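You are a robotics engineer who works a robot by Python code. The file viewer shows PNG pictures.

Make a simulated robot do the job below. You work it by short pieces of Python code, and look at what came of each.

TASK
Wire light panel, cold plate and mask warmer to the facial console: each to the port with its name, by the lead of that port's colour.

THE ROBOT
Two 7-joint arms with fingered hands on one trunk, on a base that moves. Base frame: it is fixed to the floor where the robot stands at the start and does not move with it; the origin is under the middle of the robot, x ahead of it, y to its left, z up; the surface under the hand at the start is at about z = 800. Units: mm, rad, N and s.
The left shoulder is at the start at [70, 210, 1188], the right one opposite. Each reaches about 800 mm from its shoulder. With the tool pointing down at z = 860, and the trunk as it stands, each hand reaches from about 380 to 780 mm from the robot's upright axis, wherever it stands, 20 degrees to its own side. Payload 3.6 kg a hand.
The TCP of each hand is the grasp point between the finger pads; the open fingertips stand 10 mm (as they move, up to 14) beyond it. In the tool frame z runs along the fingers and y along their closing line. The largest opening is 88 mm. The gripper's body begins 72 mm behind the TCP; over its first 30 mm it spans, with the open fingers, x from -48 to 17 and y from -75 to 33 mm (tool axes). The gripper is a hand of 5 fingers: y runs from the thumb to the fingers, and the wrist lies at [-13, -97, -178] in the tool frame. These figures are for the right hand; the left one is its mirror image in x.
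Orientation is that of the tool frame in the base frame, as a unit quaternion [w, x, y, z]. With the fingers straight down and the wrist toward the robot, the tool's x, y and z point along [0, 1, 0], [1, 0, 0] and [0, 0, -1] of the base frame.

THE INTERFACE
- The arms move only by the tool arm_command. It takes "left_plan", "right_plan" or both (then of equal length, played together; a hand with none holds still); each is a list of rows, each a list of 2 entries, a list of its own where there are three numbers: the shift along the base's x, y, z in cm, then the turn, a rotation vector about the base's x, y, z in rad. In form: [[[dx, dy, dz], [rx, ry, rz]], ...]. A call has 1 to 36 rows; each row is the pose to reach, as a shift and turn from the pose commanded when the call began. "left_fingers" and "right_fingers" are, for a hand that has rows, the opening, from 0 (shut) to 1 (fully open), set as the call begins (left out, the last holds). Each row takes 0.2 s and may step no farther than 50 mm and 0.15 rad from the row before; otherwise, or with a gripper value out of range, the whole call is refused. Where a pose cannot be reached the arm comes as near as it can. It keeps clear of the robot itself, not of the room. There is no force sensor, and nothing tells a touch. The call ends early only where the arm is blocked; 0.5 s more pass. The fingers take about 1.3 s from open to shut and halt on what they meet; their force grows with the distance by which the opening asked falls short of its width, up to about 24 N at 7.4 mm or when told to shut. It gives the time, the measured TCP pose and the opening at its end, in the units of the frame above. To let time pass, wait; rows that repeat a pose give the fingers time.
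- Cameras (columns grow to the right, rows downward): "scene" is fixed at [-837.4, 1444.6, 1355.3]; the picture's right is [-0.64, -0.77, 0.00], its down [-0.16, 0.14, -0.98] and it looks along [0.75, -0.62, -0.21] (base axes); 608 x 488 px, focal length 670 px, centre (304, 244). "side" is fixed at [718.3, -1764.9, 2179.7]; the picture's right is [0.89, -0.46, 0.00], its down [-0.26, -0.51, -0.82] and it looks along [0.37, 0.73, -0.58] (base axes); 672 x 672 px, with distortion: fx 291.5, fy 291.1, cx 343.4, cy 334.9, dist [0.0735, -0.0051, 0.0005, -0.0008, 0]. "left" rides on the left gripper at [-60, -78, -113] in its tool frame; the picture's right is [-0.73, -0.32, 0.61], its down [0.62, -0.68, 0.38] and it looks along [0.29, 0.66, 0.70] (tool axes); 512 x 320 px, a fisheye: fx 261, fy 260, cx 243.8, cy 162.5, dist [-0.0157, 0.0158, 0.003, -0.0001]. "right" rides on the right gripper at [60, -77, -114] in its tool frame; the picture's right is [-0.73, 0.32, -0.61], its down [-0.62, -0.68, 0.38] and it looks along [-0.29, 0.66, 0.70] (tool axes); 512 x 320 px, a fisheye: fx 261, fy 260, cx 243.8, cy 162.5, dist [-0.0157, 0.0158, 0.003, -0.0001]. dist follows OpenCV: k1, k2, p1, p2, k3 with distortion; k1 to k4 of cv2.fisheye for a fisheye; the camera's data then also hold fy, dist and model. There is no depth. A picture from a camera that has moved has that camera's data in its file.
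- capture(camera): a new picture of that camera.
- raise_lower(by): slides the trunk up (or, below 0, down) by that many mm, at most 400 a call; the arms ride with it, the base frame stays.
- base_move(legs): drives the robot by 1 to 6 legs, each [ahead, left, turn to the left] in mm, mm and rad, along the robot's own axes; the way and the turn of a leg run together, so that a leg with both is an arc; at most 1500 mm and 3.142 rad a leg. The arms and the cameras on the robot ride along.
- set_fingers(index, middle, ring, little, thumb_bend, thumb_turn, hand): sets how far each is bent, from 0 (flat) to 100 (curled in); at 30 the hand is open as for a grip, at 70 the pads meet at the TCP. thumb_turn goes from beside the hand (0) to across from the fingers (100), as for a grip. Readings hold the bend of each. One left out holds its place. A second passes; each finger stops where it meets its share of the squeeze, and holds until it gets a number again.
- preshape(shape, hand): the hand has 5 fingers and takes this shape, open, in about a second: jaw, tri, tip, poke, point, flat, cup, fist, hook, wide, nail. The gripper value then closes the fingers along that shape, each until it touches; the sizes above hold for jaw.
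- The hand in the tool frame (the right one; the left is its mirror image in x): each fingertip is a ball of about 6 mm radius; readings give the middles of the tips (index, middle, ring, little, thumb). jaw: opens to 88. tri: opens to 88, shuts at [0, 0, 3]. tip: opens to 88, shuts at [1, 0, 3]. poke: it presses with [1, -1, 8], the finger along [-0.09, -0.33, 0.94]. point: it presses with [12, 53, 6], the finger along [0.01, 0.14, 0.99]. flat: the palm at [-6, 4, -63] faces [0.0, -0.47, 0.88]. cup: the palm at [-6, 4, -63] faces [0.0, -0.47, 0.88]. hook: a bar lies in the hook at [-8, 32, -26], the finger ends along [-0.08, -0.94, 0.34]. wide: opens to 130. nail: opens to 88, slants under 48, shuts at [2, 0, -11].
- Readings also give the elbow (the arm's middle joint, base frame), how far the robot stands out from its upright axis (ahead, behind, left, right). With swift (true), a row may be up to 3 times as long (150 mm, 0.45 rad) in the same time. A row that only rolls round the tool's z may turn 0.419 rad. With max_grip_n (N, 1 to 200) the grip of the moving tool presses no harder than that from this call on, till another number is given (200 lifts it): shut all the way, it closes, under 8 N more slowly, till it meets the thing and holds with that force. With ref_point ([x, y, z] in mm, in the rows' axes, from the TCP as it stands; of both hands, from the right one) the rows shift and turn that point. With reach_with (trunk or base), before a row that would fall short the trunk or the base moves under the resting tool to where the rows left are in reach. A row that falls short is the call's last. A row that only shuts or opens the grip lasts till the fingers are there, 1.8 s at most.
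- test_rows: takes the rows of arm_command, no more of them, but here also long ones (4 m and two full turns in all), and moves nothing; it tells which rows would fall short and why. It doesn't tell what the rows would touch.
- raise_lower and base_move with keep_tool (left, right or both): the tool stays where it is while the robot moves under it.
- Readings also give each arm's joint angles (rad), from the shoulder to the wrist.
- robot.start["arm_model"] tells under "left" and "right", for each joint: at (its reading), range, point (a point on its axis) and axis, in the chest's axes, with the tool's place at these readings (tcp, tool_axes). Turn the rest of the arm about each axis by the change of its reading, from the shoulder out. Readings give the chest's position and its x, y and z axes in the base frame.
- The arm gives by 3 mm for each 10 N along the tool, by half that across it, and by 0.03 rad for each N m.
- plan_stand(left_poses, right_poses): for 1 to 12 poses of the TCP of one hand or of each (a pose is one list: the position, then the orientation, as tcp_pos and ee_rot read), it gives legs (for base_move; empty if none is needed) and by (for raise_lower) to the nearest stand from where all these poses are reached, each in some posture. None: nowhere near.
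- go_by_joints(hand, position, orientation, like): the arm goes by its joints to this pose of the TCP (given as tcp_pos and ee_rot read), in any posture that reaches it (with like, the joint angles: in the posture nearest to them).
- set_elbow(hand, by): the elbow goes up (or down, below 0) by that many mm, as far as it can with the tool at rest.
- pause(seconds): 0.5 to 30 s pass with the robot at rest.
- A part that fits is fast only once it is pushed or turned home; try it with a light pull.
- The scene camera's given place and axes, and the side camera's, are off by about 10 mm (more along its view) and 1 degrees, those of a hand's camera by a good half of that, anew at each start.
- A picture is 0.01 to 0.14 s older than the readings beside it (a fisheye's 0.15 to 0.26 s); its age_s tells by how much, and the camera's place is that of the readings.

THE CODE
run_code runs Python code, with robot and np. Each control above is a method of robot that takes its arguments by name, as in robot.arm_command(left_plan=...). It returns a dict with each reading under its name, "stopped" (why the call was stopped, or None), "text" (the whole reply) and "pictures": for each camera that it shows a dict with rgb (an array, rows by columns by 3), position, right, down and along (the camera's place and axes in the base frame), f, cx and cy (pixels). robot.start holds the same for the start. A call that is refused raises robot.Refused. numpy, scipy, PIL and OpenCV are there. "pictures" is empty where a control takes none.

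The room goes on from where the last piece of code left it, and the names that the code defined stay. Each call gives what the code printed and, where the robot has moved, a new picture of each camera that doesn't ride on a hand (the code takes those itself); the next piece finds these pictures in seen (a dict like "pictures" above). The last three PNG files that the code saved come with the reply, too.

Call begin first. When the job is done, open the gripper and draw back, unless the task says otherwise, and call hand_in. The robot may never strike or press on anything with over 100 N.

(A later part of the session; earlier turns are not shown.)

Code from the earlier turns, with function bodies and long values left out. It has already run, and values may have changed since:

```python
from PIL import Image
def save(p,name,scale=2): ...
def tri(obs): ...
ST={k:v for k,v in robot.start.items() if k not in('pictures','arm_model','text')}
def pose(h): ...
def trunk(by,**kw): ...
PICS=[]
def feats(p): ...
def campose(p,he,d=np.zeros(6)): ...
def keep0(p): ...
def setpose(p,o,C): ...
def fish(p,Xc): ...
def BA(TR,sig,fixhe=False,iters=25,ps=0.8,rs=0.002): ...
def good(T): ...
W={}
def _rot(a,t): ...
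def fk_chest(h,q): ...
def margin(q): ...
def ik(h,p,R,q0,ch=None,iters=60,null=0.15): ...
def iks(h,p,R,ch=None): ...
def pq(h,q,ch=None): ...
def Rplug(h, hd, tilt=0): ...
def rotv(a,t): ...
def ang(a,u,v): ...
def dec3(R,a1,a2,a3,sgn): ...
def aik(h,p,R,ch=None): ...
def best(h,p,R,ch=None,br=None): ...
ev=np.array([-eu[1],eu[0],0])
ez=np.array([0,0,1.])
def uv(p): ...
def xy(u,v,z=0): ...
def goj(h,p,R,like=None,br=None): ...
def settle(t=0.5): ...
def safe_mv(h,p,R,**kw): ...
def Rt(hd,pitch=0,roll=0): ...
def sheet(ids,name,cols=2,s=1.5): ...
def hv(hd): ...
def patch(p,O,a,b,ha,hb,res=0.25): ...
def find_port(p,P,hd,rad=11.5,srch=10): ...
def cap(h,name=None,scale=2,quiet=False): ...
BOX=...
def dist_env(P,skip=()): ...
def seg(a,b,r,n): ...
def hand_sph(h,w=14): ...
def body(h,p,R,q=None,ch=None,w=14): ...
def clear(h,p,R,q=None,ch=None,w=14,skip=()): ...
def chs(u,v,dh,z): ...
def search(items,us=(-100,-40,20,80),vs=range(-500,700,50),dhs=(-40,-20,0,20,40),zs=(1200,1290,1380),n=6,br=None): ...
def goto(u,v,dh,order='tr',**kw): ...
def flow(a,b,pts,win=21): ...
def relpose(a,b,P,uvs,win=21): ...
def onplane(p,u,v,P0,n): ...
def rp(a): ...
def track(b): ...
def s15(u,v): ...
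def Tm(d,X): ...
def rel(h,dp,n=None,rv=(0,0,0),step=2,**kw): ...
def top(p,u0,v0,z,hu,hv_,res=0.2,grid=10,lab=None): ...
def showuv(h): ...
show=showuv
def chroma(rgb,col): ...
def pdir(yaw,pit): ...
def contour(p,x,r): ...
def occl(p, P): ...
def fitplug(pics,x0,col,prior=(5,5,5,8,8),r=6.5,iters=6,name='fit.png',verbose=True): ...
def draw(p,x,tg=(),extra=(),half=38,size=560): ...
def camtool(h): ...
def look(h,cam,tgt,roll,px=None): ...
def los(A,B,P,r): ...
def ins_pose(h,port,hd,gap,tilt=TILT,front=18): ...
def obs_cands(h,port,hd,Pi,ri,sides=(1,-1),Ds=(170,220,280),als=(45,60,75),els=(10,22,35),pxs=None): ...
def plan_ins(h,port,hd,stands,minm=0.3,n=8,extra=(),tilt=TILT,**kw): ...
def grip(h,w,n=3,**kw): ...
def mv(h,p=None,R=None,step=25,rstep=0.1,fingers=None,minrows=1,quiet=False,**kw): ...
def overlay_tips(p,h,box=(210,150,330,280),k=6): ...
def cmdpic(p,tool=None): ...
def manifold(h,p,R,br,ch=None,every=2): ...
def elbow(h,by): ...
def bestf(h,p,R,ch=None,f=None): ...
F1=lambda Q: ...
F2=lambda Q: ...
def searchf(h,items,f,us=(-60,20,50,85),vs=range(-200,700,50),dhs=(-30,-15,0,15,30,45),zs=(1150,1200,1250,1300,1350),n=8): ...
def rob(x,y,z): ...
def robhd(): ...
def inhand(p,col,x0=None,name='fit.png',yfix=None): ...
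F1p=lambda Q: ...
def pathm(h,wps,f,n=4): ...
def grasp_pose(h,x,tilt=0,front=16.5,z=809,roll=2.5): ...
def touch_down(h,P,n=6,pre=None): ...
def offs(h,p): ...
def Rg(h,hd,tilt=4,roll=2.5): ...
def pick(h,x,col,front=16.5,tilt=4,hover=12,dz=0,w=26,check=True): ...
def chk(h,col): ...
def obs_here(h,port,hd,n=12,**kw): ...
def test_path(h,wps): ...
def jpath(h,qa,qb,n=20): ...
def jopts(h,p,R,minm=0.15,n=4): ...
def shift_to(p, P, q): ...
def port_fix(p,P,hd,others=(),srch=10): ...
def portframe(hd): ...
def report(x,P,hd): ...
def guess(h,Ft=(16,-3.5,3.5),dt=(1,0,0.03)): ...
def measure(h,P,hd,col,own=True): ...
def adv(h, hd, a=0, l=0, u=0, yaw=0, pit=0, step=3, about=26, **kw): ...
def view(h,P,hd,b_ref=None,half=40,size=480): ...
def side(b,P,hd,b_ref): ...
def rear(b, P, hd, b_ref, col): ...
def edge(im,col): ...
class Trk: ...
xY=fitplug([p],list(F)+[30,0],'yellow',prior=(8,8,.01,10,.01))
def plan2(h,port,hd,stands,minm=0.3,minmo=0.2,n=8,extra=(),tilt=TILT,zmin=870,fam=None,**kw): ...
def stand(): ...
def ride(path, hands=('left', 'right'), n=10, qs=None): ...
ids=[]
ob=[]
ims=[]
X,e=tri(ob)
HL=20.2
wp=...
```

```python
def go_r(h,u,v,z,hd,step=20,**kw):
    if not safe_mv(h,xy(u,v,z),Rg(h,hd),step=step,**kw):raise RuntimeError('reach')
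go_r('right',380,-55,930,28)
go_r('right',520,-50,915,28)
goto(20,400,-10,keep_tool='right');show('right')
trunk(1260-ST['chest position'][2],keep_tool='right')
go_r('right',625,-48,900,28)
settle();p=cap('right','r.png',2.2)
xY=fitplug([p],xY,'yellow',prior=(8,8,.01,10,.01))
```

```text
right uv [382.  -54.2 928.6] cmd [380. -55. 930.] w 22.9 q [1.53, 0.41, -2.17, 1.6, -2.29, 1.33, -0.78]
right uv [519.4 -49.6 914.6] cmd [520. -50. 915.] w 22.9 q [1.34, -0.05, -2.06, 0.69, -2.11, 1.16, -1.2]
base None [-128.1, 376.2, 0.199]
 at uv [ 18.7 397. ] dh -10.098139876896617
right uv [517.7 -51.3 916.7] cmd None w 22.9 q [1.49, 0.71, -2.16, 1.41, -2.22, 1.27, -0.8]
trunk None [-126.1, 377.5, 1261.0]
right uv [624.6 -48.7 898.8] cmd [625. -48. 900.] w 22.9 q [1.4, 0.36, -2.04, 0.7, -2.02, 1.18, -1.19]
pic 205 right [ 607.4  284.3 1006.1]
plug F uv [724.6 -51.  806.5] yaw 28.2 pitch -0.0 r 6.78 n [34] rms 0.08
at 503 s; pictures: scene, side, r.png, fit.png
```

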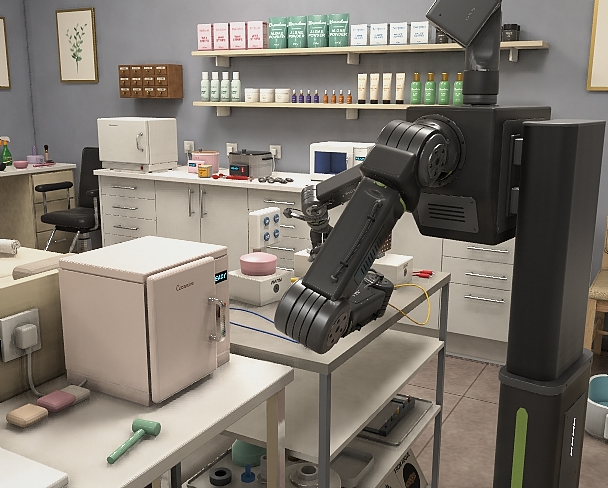

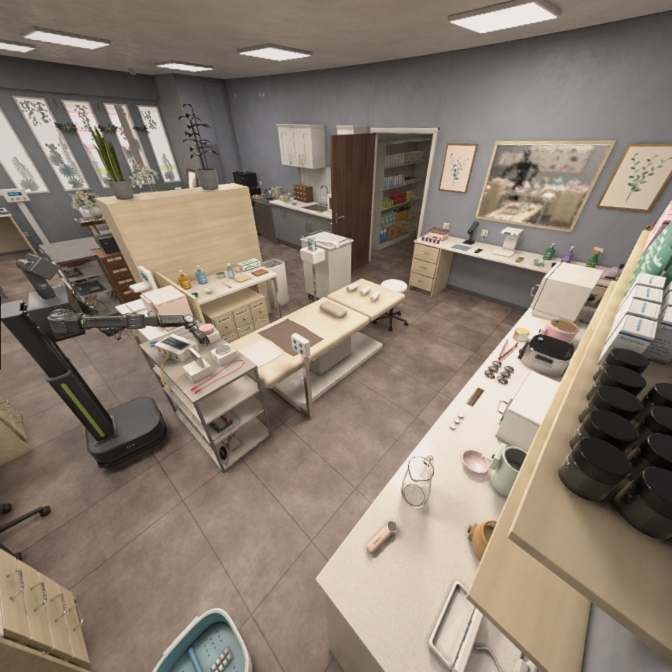

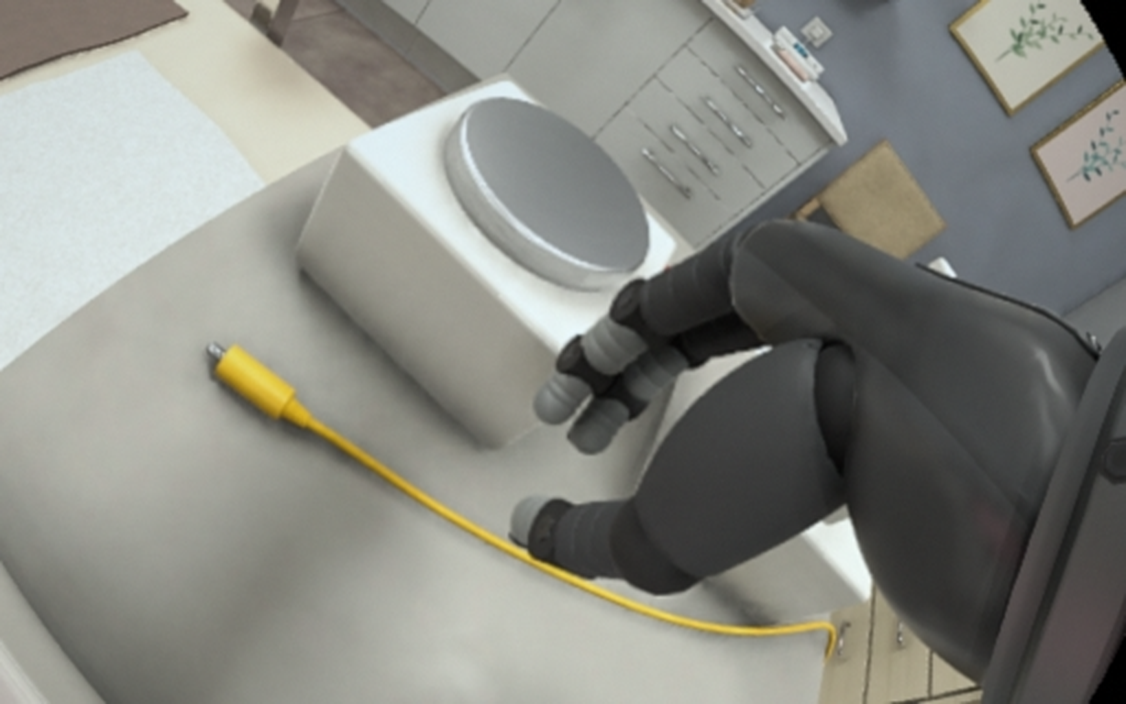

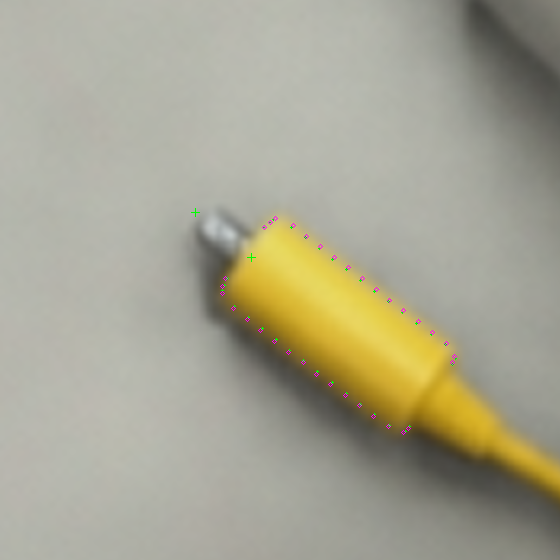

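```python
goto(20,400,12,keep_tool='right');show('right')
go_r('right',680,-52,870,28)
goto(20,400,28,keep_tool='right');show('right')
trunk(1250-ST['chest position'][2],keep_tool='right')
grip('right',25)
gp=xY[:3]-hv(xY[3])*16;gp[2]=812
print(test_path('right',[(gp+ez*25,Rg('right',xY[3])),(gp,Rg('right',xY[3]))]))
safe_mv('right',gp+ez*25,Rg('right',xY[3]),step=8)
settle();p=cap('right','r.png',2.2)
xY=fitplug([p],xY,'yellow',prior=(8,8,.01,10,.01))
print(uv(ST['right_elbow']),clear('right',gp,Rg('right',xY[3]),np.array(ST['right_joint angles']),w=25,skip=('table',)))
```

```text
base None [-130.0, 380.2, 0.584]
 at uv [ 18.4 401.4] dh 11.960735235640072
right uv [625.4 -48.8 900.7] cmd None w 22.9 q [1.5, 1.08, -2.12, 1.27, -2.14, 1.21, -0.94]
right uv [679.1 -49.  868.5] cmd [680. -52. 870.] w 22.9 q [1.33, 0.82, -2.06, 0.79, -1.99, 1.07, -1.13]
base None [-129.5, 379.3, 0.865]
 at uv [ 18.5 400.4] dh 28.060849278816207
right uv [680.3 -48.9 868.8] cmd None w 22.9 q [1.32, 1.29, -2.08, 1.07, -2.05, 1.04, -1.0]
trunk None [-123.9, 381.1, 1250.5]
grip 24.7 [59.0, 59.0, 95.0, 96.0, 60.0, 100.0] [6.8, 19.7, 3.2] [-7.1, 17.7, 2.9] [0.5, -19.4, 2.4]
every row is in reach
right uv [707.8 -51.2 837.7] cmd [708.7 -52.8 837. ] w 24.4 q [1.2, 1.12, -2.06, 0.75, -1.88, 0.94, -1.14]
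pic 206 right [685.5 310.  945.7]
plug F uv [723.  -52.8 806.5] yaw 27.8 pitch 0.0 r 6.71 n [28] rms 0.14
[ 432.2   83.2 1180.7] [(16.0, 'cold', 4), (16.0, 'pot', 35), (38.0, 'warm', 35)]
at 516 s; pictures: scene, side, r.png, fit.png
```

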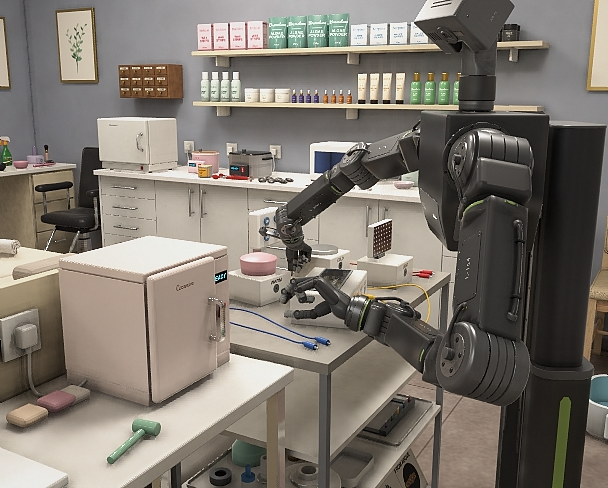

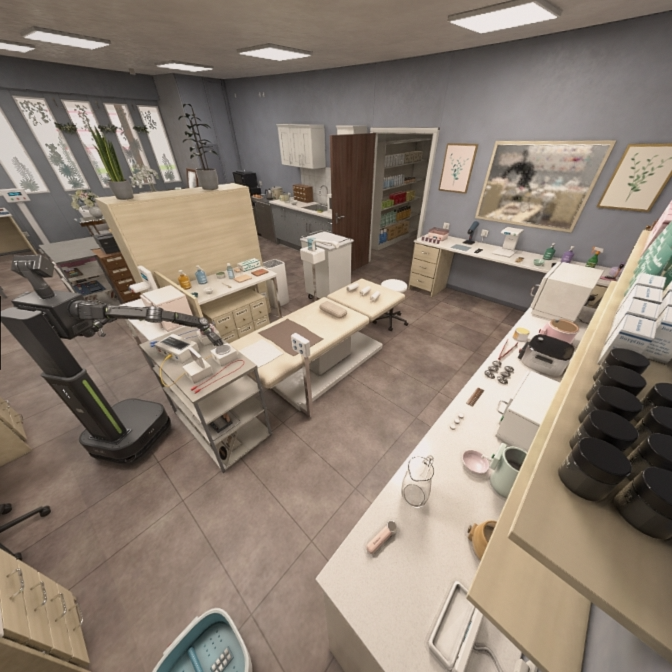

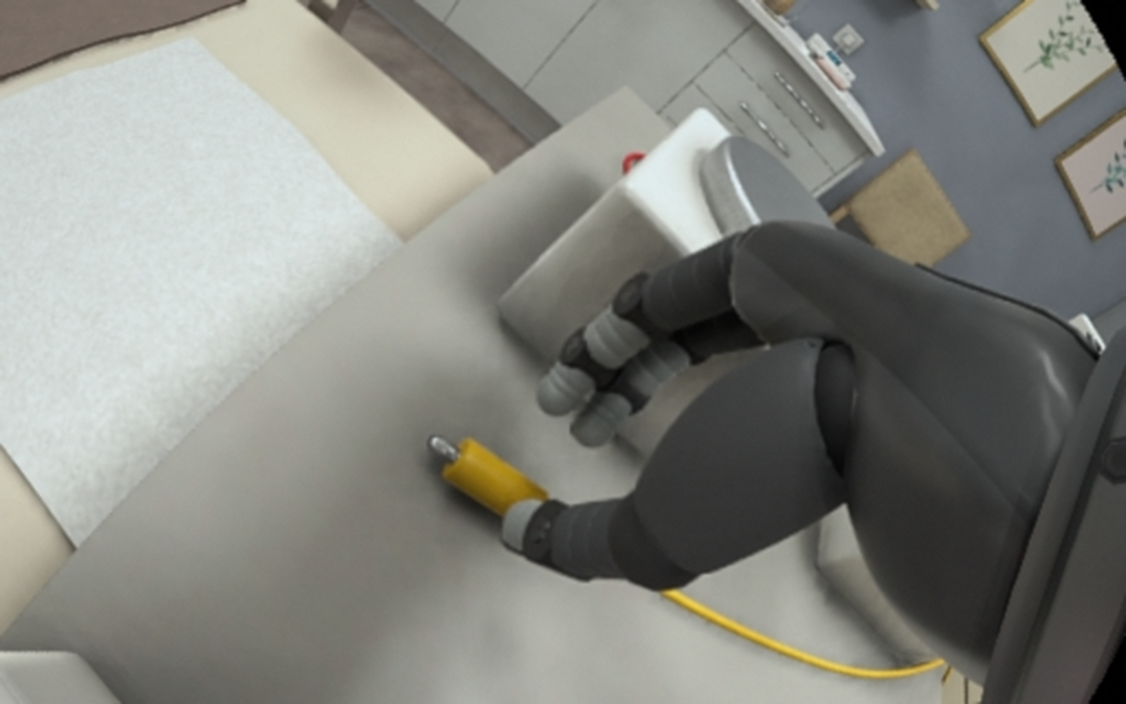

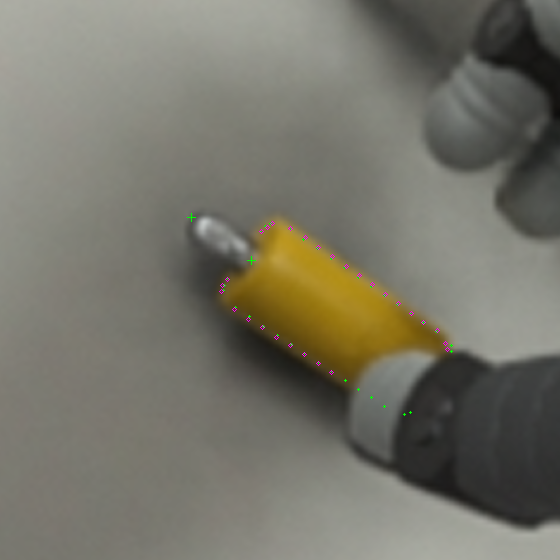

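```python
xY=pick('right',xY,'yellow',front=17.5,w=25)
show('right')
```

```text
plug F uv [723.  -52.9 806.5] yaw 27.7 pitch 0.0 r 6.73 n [28] rms 0.15
[(14.0, 'cold', 4), (18.0, 'pot', 35), (39.0, 'warm', 35)]
plug F uv [722.4 -53.3 806.5] yaw 28.5 pitch 0.0 r 6.80 n [26] rms 0.10
off [ 0.  -1.  -0.5]
 cmd z 810.5 read 810.8 moved 1.54 (1.2, -1.34)
 cmd z 809.5 read 810.6 moved -0.19 (-0.79, -0.68)
plug F uv [723.1 -51.5 806.5] yaw 30.3 pitch 0.0 r 6.91 n [28] rms 0.15
F in tool [18.2 -1.2  5.9] [704.7 -54.7 811.2]
right uv [706.  -56.  810.6] cmd [705.1 -56.5 809.5] w 25.3 q [1.08, 1.04, -2.04, 0.61, -1.8, 0.86, -1.19]
at 523 s; pictures: scene, side, right.png, fit.png
```

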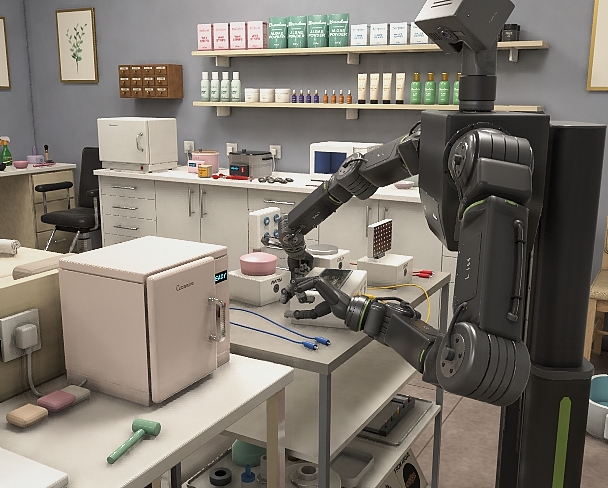

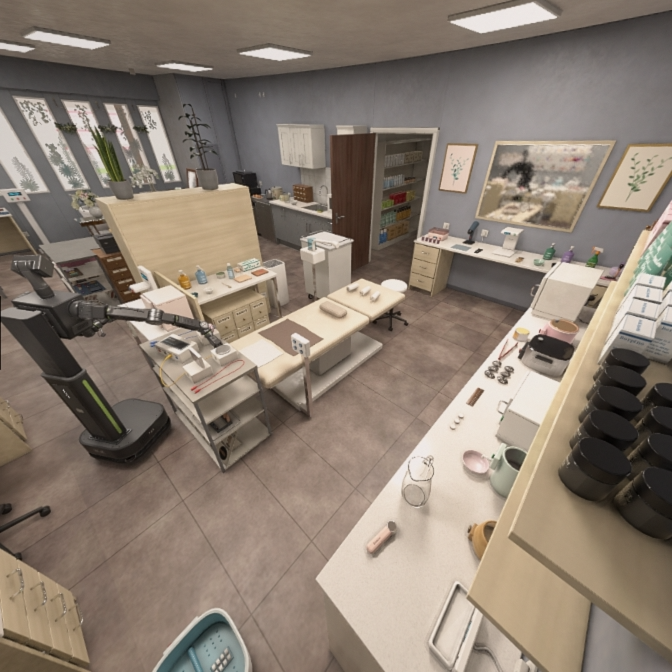

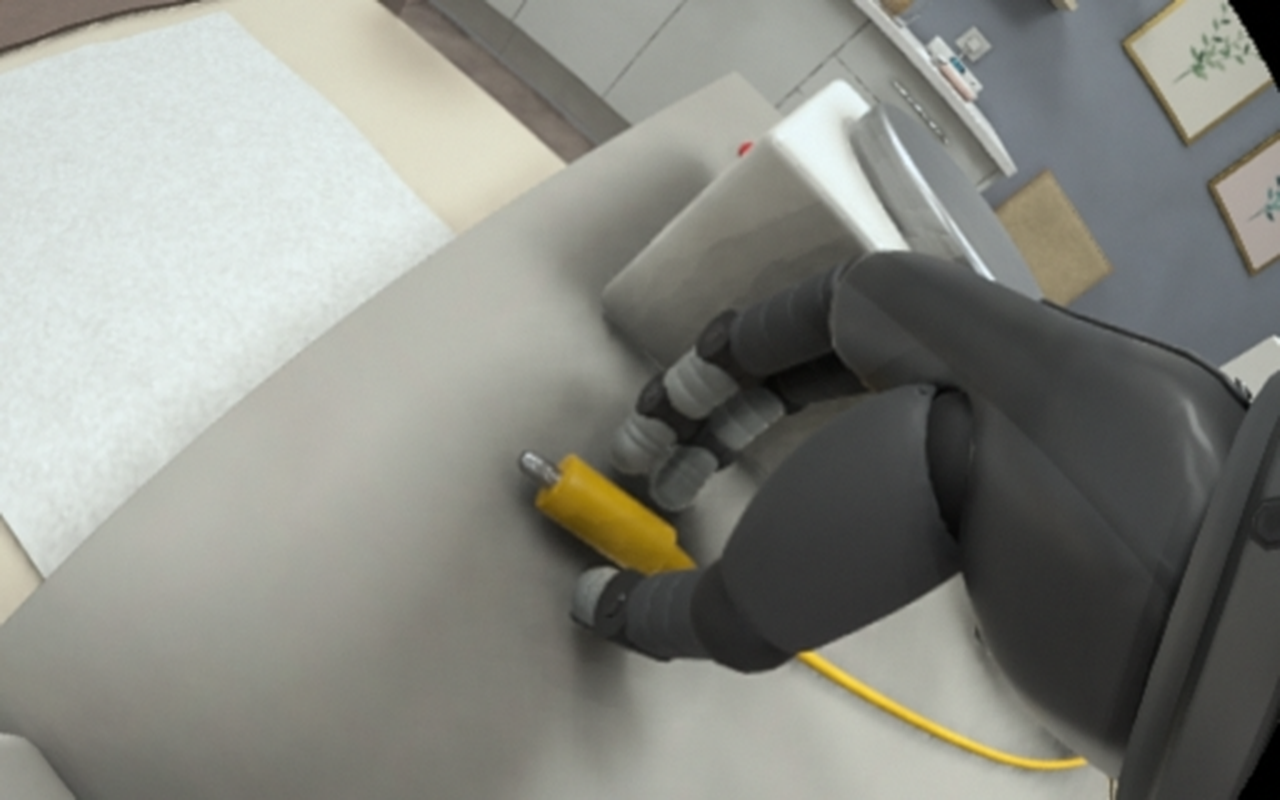

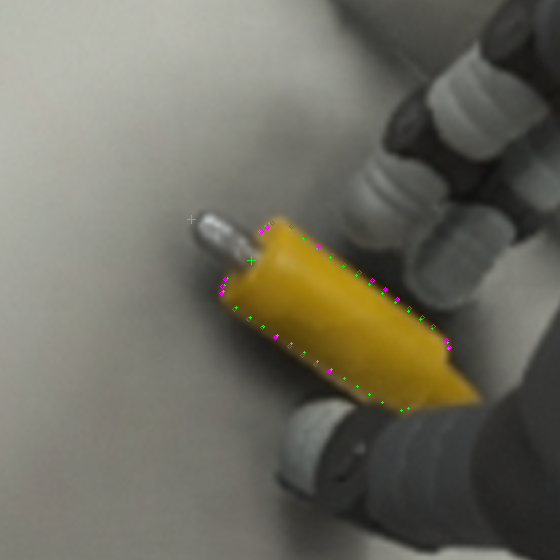

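```python
rel('right',hv(28)*1.0+ez*0.8,n=1);settle()
grip('right',0,n=8,max_grip_n=8)
p1=chk('right','yellow')
rel('right',ez*14,step=2.5)
p2=chk('right','yellow')
sheet([p1['id'],p2['id']],'s.png',cols=2,s=1.5)
```

```text
grip 8.2 [66.0, 67.0, 100.0, 100.0, 65.0, 100.0] [7.1, 8.4, 3.8] [-7.6, 10.0, 3.6] [-0.3, -11.6, 2.0]
in hand: F [17.1  0.5  7.5] on y=-1.2: [18.  -1.2  5. ] dir [0.997, -0.041, 0.061]
   width 8.2
in hand: F [16.9 -0.7  6.5] on y=-1.2: [17.2 -1.2  5.8] dir [0.996, -0.089, 0.014]
   width 8.2
at 529 s; pictures: scene, side, fit.png, s.png
```

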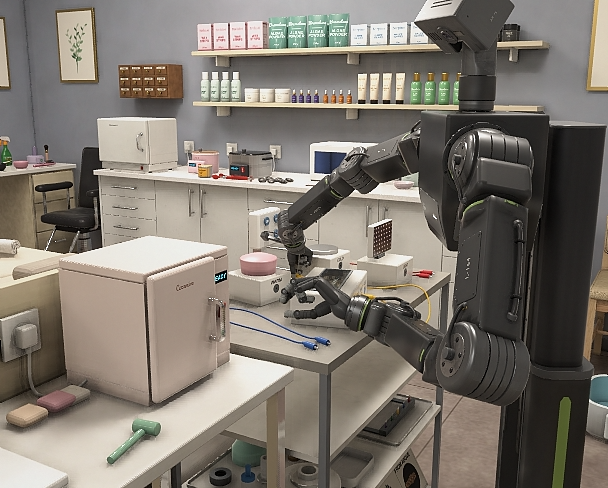

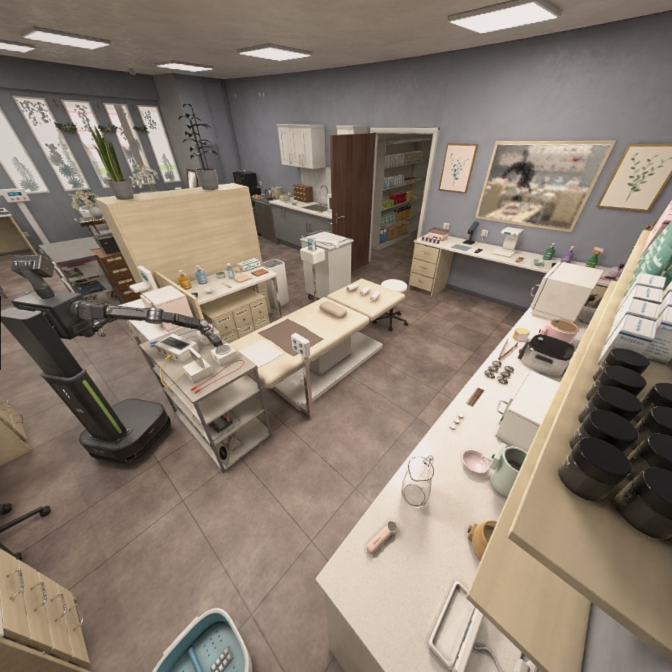

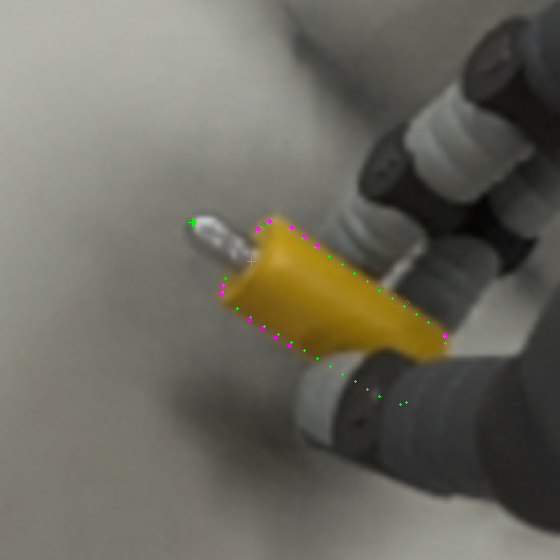

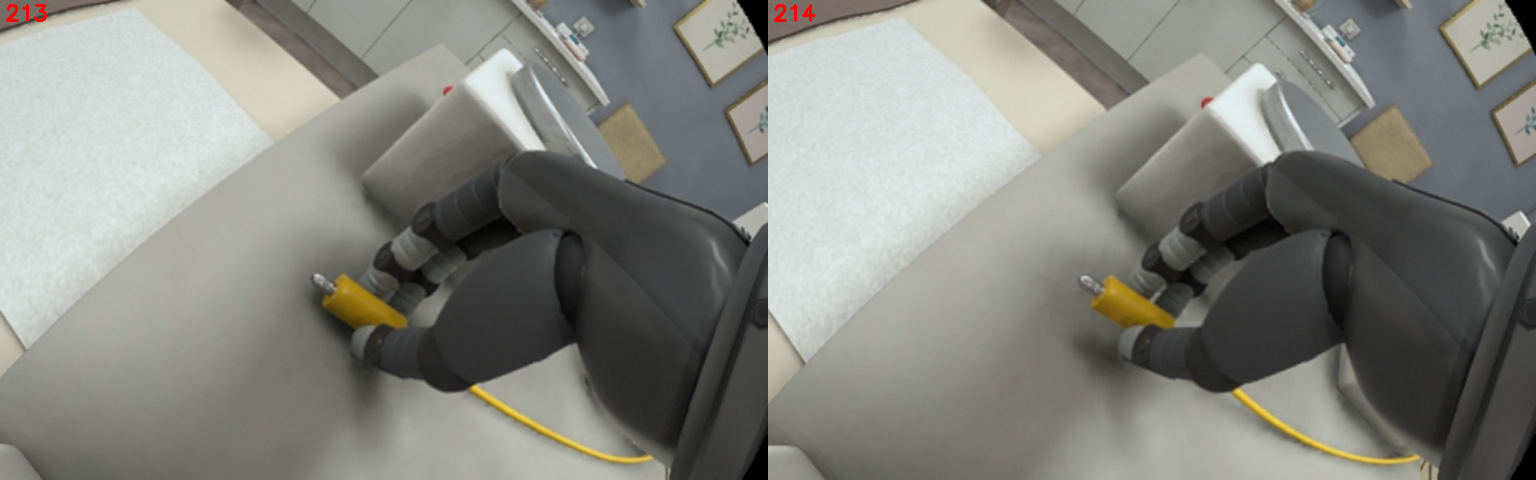

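```python
go_r('right',660,-54,835,28,step=8);chk('right','yellow')
goto(20,400,12,keep_tool='right');show('right')
go_r('right',570,-56,840,28,step=8);p1=chk('right','yellow')
goto(20,400,-8,keep_tool='right');trunk(1285-ST['chest position'][2],keep_tool='right');show('right')
go_r('right',480,-60,845,26,step=8);p2=chk('right','yellow')
sheet([p1['id'],p2['id']],'s.png',cols=2,s=1.5)
```

```text
right uv [659.5 -53.5 835.7] cmd [660. -54. 835.] w 8.9 q [1.26, 1.3, -2.09, 1.11, -2.08, 1.0, -0.93]
in hand: F [17.1 -0.8  6.1] on y=-1.1: [17.3 -1.1  5.7] dir [0.996, -0.085, -0.002]
   width 8.9
base None [-123.7, 384.5, 0.584]
 at uv [ 25.8 403.1] dh 11.960735235640072
right uv [659.9 -52.7 836.3] cmd None w 8.9 q [1.27, 0.88, -2.01, 0.89, -2.08, 1.08, -1.04]
right uv [569.2 -57.1 840.5] cmd [570. -56. 840.] w 8.8 q [1.33, 1.18, -2.06, 1.44, -2.29, 1.2, -0.78]
in hand: F [19.  -2.   4.1] on y=-0.9: [18.4 -0.9  5.6] dir [0.998, -0.048, 0.042]
   width 8.8
base None [-130.4, 378.1, 0.228]
 at uv [ 17.2 399.6] dh -8.43656227101723
trunk None [-125.9, 376.2, 1282.9]
right uv [566.8 -60.2 841.1] cmd None w 8.8 q [1.25, 0.54, -2.01, 0.93, -2.21, 1.13, -0.97]
right uv [480.7 -58.9 845.1] cmd [480. -60. 845.] w 8.9 q [1.31, 0.8, -2.07, 1.44, -2.36, 1.26, -0.71]
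in hand: F [17.1 -0.2  6.9] on y=-1.5: [17.8 -1.5  5.1] dir [0.997, -0.079, 0.011]
   width 8.9
at 547 s; pictures: scene, side, fit.png, s.png
```

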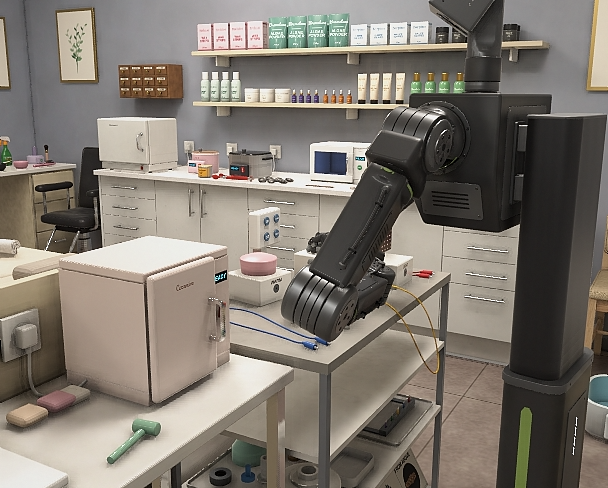

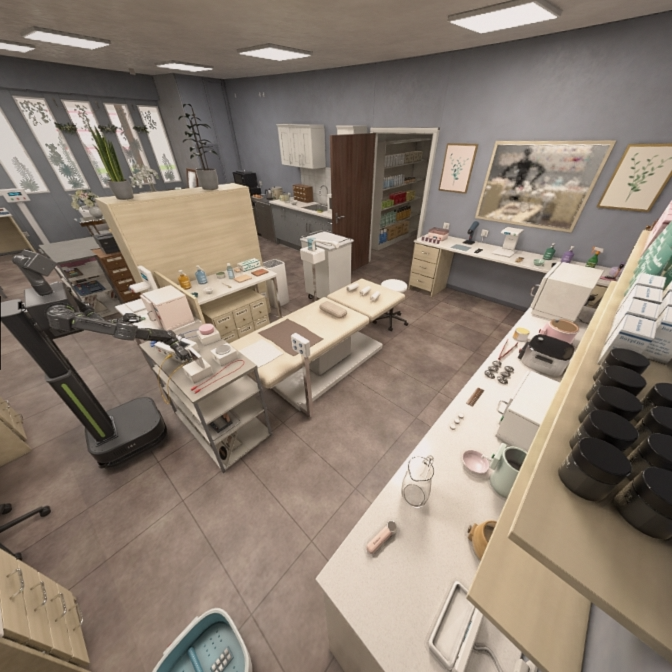

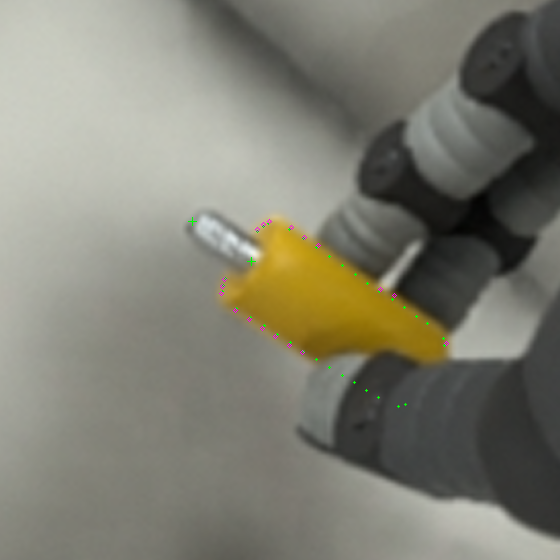

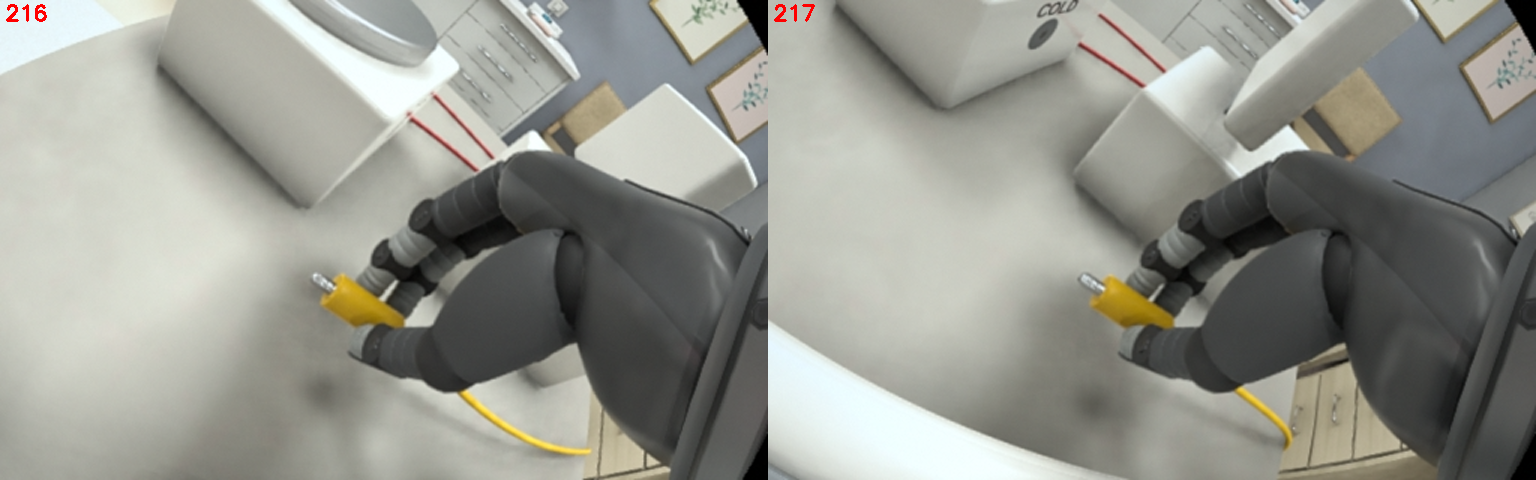

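```python
goto(20,400,-30,keep_tool='right');trunk(1320-ST['chest position'][2],keep_tool='right');show('right')
go_r('right',365,-85,848,22,step=8);p1=chk('right','yellow')
P=W['lPort'];HD=HL
pi,Ri=ins_pose('right',P,HD,62)
print(uv(pi))
go_r('right',335,-140,848,20,step=8)
go_r('right',*uv(pi),HD-3,step=8);p2=chk('right','yellow')
sheet([p1['id'],p2['id']],'s.png',cols=2,s=1.5)
res2=obs_here('right',P,HD,Ds=(260,330,400),als=(50,60,70),els=(12,20,28),n=25)
```

```text
base None [-124.5, 377.7, -0.146]
 at uv [ 22.6 397. ] dh -29.865183808910018
trunk None [-122.9, 377.3, 1319.2]
right uv [481.9 -60.2 846.3] cmd None w 9.0 q [1.17, 0.16, -2.0, 0.81, -2.32, 1.13, -1.0]
right uv [365.4 -83.9 848. ] cmd [365. -85. 848.] w 7.7 q [1.23, 0.53, -2.08, 1.41, -2.47, 1.27, -0.7]
in hand: F [17.2 -0.4  6.7] on y=-1.1: [17.6 -1.1  5.6] dir [0.998, -0.064, 0.018]
   width 7.6
[ 328.3 -192.5  843.7]
right uv [ 332.4 -139.8  848.9] cmd [ 335. -140.  848.] w 8.0 q [1.25, 0.66, -2.1, 1.41, -2.49, 1.18, -0.74]
right uv [ 327.7 -194.1  843.6] cmd [ 328.3 -192.5  843.7] w 8.0 q [1.23, 0.67, -2.08, 1.24, -2.43, 1.07, -0.84]
in hand: F [17.4 -0.1  6.2] on y=-1.1: [17.9 -1.1  4.8] dir [0.997, -0.076, -0.024]
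   width 8.0
rejected [9, 0, 249, 220]
0 -0.02 (1, 330, 60, 12, 0, (340, 80)) [383.7  23.9 874.7] [0.6, 0.0, -1.6, 1.2, 2.3, 1.0, -1.6] m 0.41 clear 86 41
1 -0.02 (1, 330, 60, 12, 0, (420, 170)) [383.2  17.5 928. ] [0.5, 0.0, -1.5, 1.1, 1.6, 1.0, -1.1] m 0.40 clear 72 63
2 -0.02 (1, 330, 60, 12, 20, (340, 80)) [384.6  17.5 903. ] [0.6, -0.0, -1.5, 1.2, 2.3, 1.0, -2.0] m 0.39 clear 63 52
3 -0.02 (1, 330, 60, 12, 20, (420, 170)) [367.8   3.3 952. ] [0.6, 0.0, -1.5, 1.2, 1.6, 0.9, -1.4] m 0.42 clear 41 87
4 -0.02 (1, 330, 60, 12, 340, (340, 80)) [374.1  25.3 847.4] [0.6, 0.0, -1.6, 1.1, 2.4, 0.9, -1.2] m 0.42 clear 110 22
5 -0.02 (1, 330, 60, 12, 340, (420, 170)) [389.5  28.1 898.7] [0.4, -0.0, -1.4, 1.0, 1.7, 1.0, -0.8] m 0.37 clear 104 36
6 -0.02 (1, 330, 60, 12, 40, (340, 80)) [376.6   6.9 928.9] [0.6, -0.1, -1.5, 1.2, 2.2, 1.0, -2.3] m 0.35 clear 44 68
7 -0.04 (1, 330, 60, 20, 0, (340, 80)) [387.   17.9 902.7] [0.6, 0.0, -1.4, 1.3, -0.5, -1.0, 1.2] m 0.42 clear 63 46
8 -0.04 (1, 330, 60, 20, 0, (420, 170)) [390.    5.  954.7] [0.6, 0.0, -1.5, 1.3, 2.0, 1.0, -1.4] m 0.44 clear 50 76
9 -0.04 (1, 330, 60, 20, 20, (340, 80)) [389.7   8.1 929.9] [0.7, -0.0, -1.5, 1.3, -0.6, -1.0, 0.9] m 0.38 clear 39 60
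10 -0.04 (1, 330, 60, 20, 300, (340, 80)) [333.2  15.  838.7] [0.6, 0.0, -1.5, 1.2, -0.4, -0.8, 2.3] m 0.42 clear 111 26
11 -0.04 (1, 330, 60, 20, 320, (340, 80)) [356.9  21.6 854.2] [0.7, 0.0, -1.6, 1.2, -0.4, -0.9, 2.0] m 0.44 clear 108 31
12 -0.04 (1, 330, 60, 20, 320, (420, 170)) [389.   28.6 896.6] [0.5, -0.0, -1.4, 1.2, -1.1, -1.0, 2.3] m 0.39 clear 110 25
13 -0.04 (1, 330, 60, 20, 340, (340, 80)) [375.6  22.6 876.4] [0.7, 0.0, -1.6, 1.3, -0.4, -1.0, 1.6] m 0.45 clear 87 31
14 -0.04 (1, 330, 60, 20, 340, (420, 170)) [394.4  19.1 926.5] [0.5, 0.0, -1.3, 1.2, 2.0, 0.9, -1.2] m 0.41 clear 81 54
15 -0.04 (1, 330, 60, 20, 300, (420, 170)) [374.4  32.2 868.6] [0.4, -0.1, -1.3, 1.1, 2.1, 1.0, -0.6] m 0.35 clear 111 26
16 -0.05 (1, 330, 70, 12, 0, (420, 170)) [420.3  18.6 928. ] [0.6, 0.1, -1.5, 1.1, 1.6, 0.9, -0.9] m 0.51 clear 87 30
17 -0.05 (1, 330, 70, 12, 20, (420, 170)) [402.7   7.3 952. ] [0.7, 0.1, -1.6, 1.2, 1.6, 0.8, -1.2] m 0.52 clear 61 45
18 -0.05 (1, 330, 70, 12, 40, (340, 80)) [412.1   9.4 928.9] [0.7, 0.1, -1.5, 1.3, 2.2, 0.8, -2.2] m 0.48 clear 64 40
19 -0.05 (1, 330, 70, 12, 40, (420, 170)) [377.8  -4.7 967.8] [0.7, 0.1, -1.6, 1.2, 1.4, 0.7, -1.5] m 0.52 clear 36 62
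20 -0.05 (1, 330, 70, 12, 60, (340, 80)) [394.2  -1.2 949.1] [0.7, 0.0, -1.5, 1.3, 2.1, 0.8, -2.5] m 0.44 clear 44 69
21 -0.05 (1, 330, 70, 12, 120, (420, 170)) [270.1 -32.5 929.1] [0.6, 0.0, -1.6, 1.2, -1.1, -0.2, -0.2] m 0.41 clear 47 85
22 -0.05 (1, 330, 70, 12, 140, (420, 170)) [257.6 -30.1 899.9] [0.6, -0.0, -1.6, 1.2, -0.7, -0.2, -1.1] m 0.38 clear 72 86
23 -0.05 (1, 330, 70, 12, 160, (420, 170)) [255.3 -23.9 868.8] [0.6, -0.1, -1.6, 1.1, -0.5, -0.3, -1.6] m 0.35 clear 101 81
24 -0.06 (1, 330, 60, 20, 260, (340, 80)) [282.5 -11.  834.5] [0.5, -0.1, -1.5, 1.0, 2.5, 0.6, -0.1] m 0.33 clear 111 21
at 561 s; pictures: scene, side, fit.png, s.png
```

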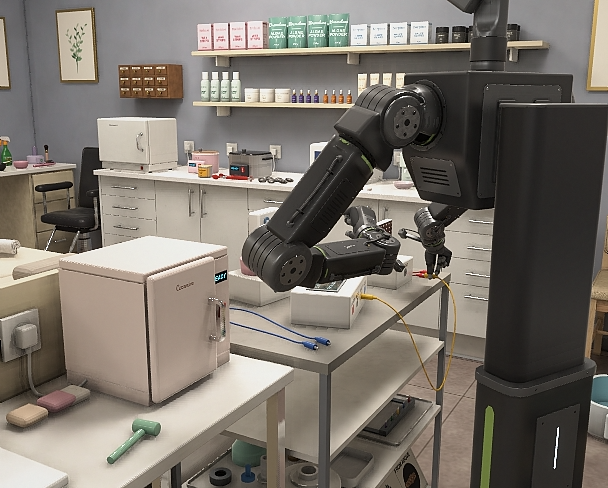

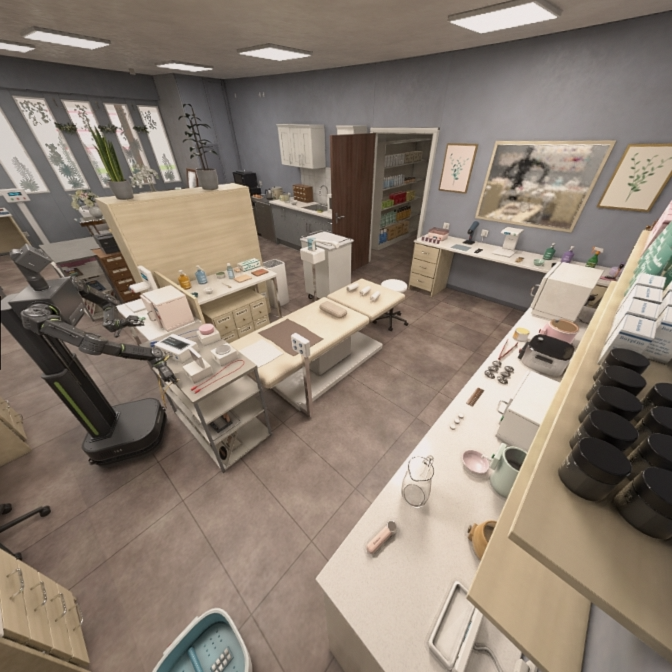

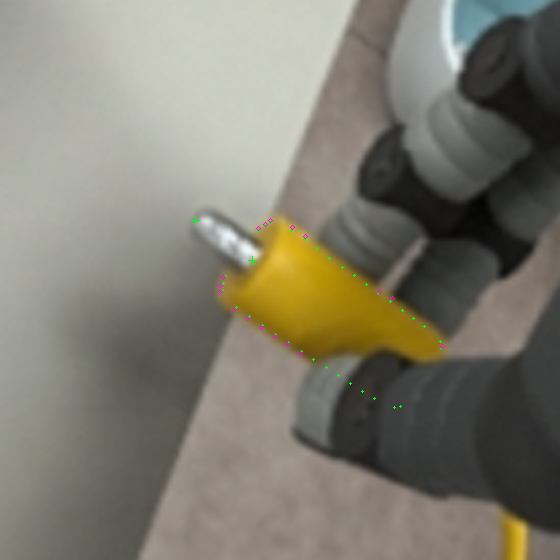

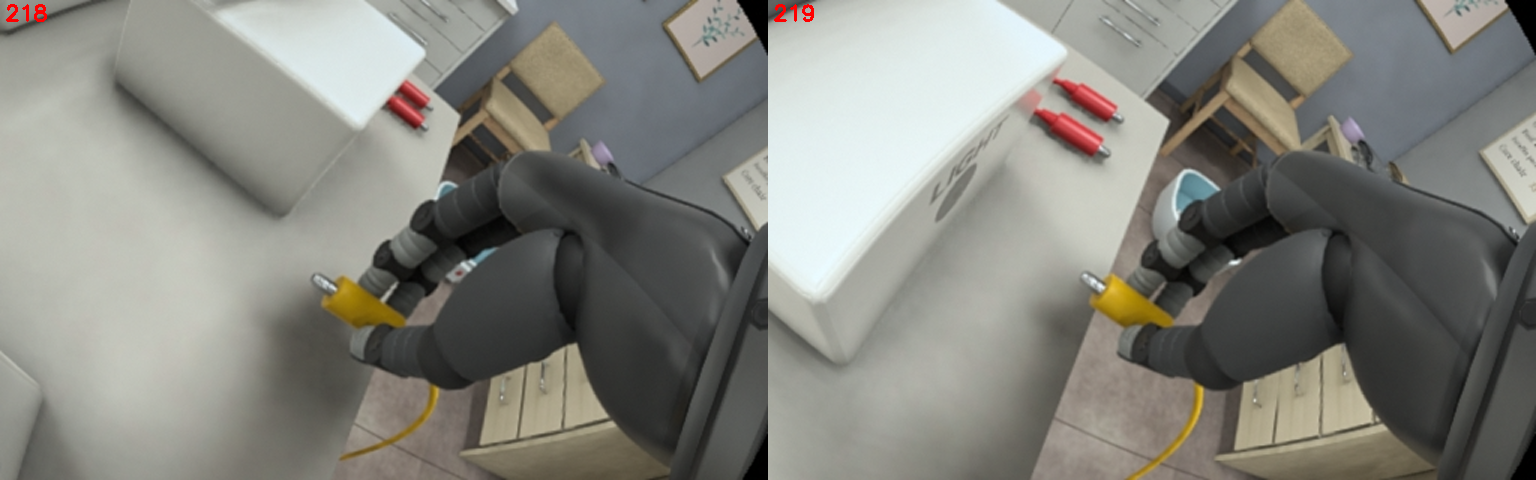

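```python
show('left')
for i in (1,8,7,14):
    _,key,po,Ro,qo,*_=res2[i]
    print(i,test_path('left',[(po+ez*40+ev*60,Ro),(po,Ro)]))
```

```text
left uv [ 385.4  257.8 1054.1] cmd None w 13.0 q [0.18, 0.76, -1.31, 2.23, -1.52, -1.07, 1.31]
1 every row is in reach
8 every row is in reach
7 every row is in reach
14 every row is in reach
at 561 s; pictures: scene, side
```

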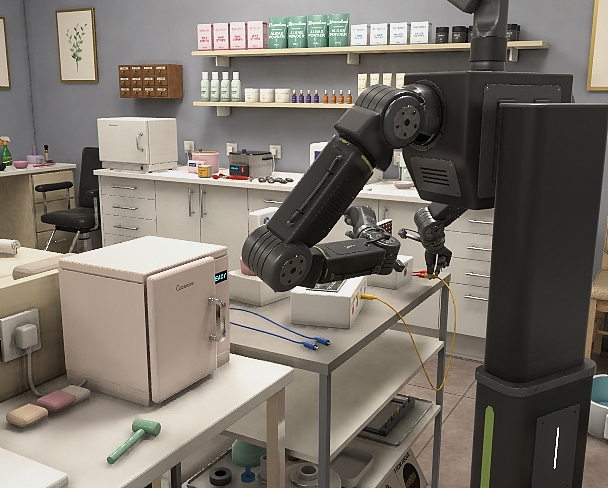

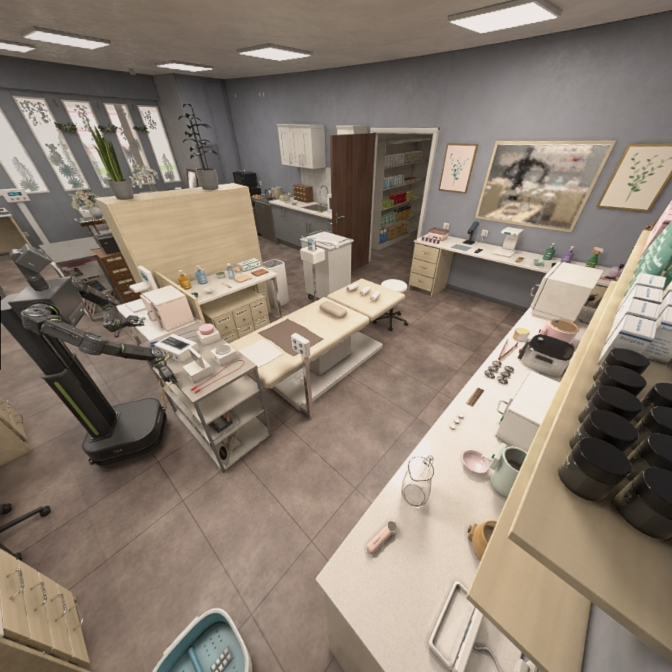

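```python
def armclear():
    PA,rA=body('left',*pose('left'),np.array(ST['left_joint angles']));PB,rB=body('right',*pose('right'),np.array(ST['right_joint angles']))
    c=(np.linalg.norm(PA[:,None]-PB[None],axis=2)-rA[:,None]-rB[None]).min()
    print('  arm-arm %d'%c,'left',clear('left',*pose('left'),np.array(ST['left_joint angles']))[:2],'right',clear('right',*pose('right'),np.array(ST['right_joint angles']))[:2]);return c
_,key,po,Ro,qo,*_=res2[1]
PB,rB=body('right',*pose('right'),np.array(ST['right_joint angles']));PA,rA=body('left',po,Ro,qo);print((np.linalg.norm(PA[:,None]-PB[None],axis=2)-rA[:,None]-rB[None]).min())
safe_mv('left',po+ez*40+ev*80,Ro,step=20);armclear()
safe_mv('left',po,Ro,step=15);armclear()
x,a2,b2=measure('right',P,HD,'yellow')
save(b2,'l.png',2.2)
```

```text
72.83022603416006
left uv [383.5  95.1 969.4] cmd [383.2  97.5 968. ] w 13.0 q [0.33, 0.28, -1.32, 1.59, -1.51, -0.93, 1.79]
  arm-arm 136 left [(77.0, 'console', 12), (134.0, 'table', 37)] right [(33.0, 'table', 12), (66.0, 'light', 4)]
left uv [383.2  16.6 928. ] cmd [383.2  17.5 928. ] w 13.0 q [0.43, -0.02, -1.36, 1.09, -1.61, -0.95, 2.02]
  arm-arm 73 left [(63.0, 'console', 12), (96.0, 'table', 32)] right [(34.0, 'table', 12), (67.0, 'light', 4)]
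   right port corr 0.95 shift [ 0.  -0.9  0.6]
   left port corr 0.95 shift [ 1.2  0.7 -0.5]
plug F uv [ 346.  -195.   838.7] yaw 17.7 pitch -1.7 r 6.77 n [25, 17] rms 0.23
   F (ahead,left,up) [-62.3  -2.1  -1. ] tip [-52.3  -2.6  -1.2] yaw err -2.5 pitch -1.7
at 566 s; pictures: scene, side, fit.png, l.png
```

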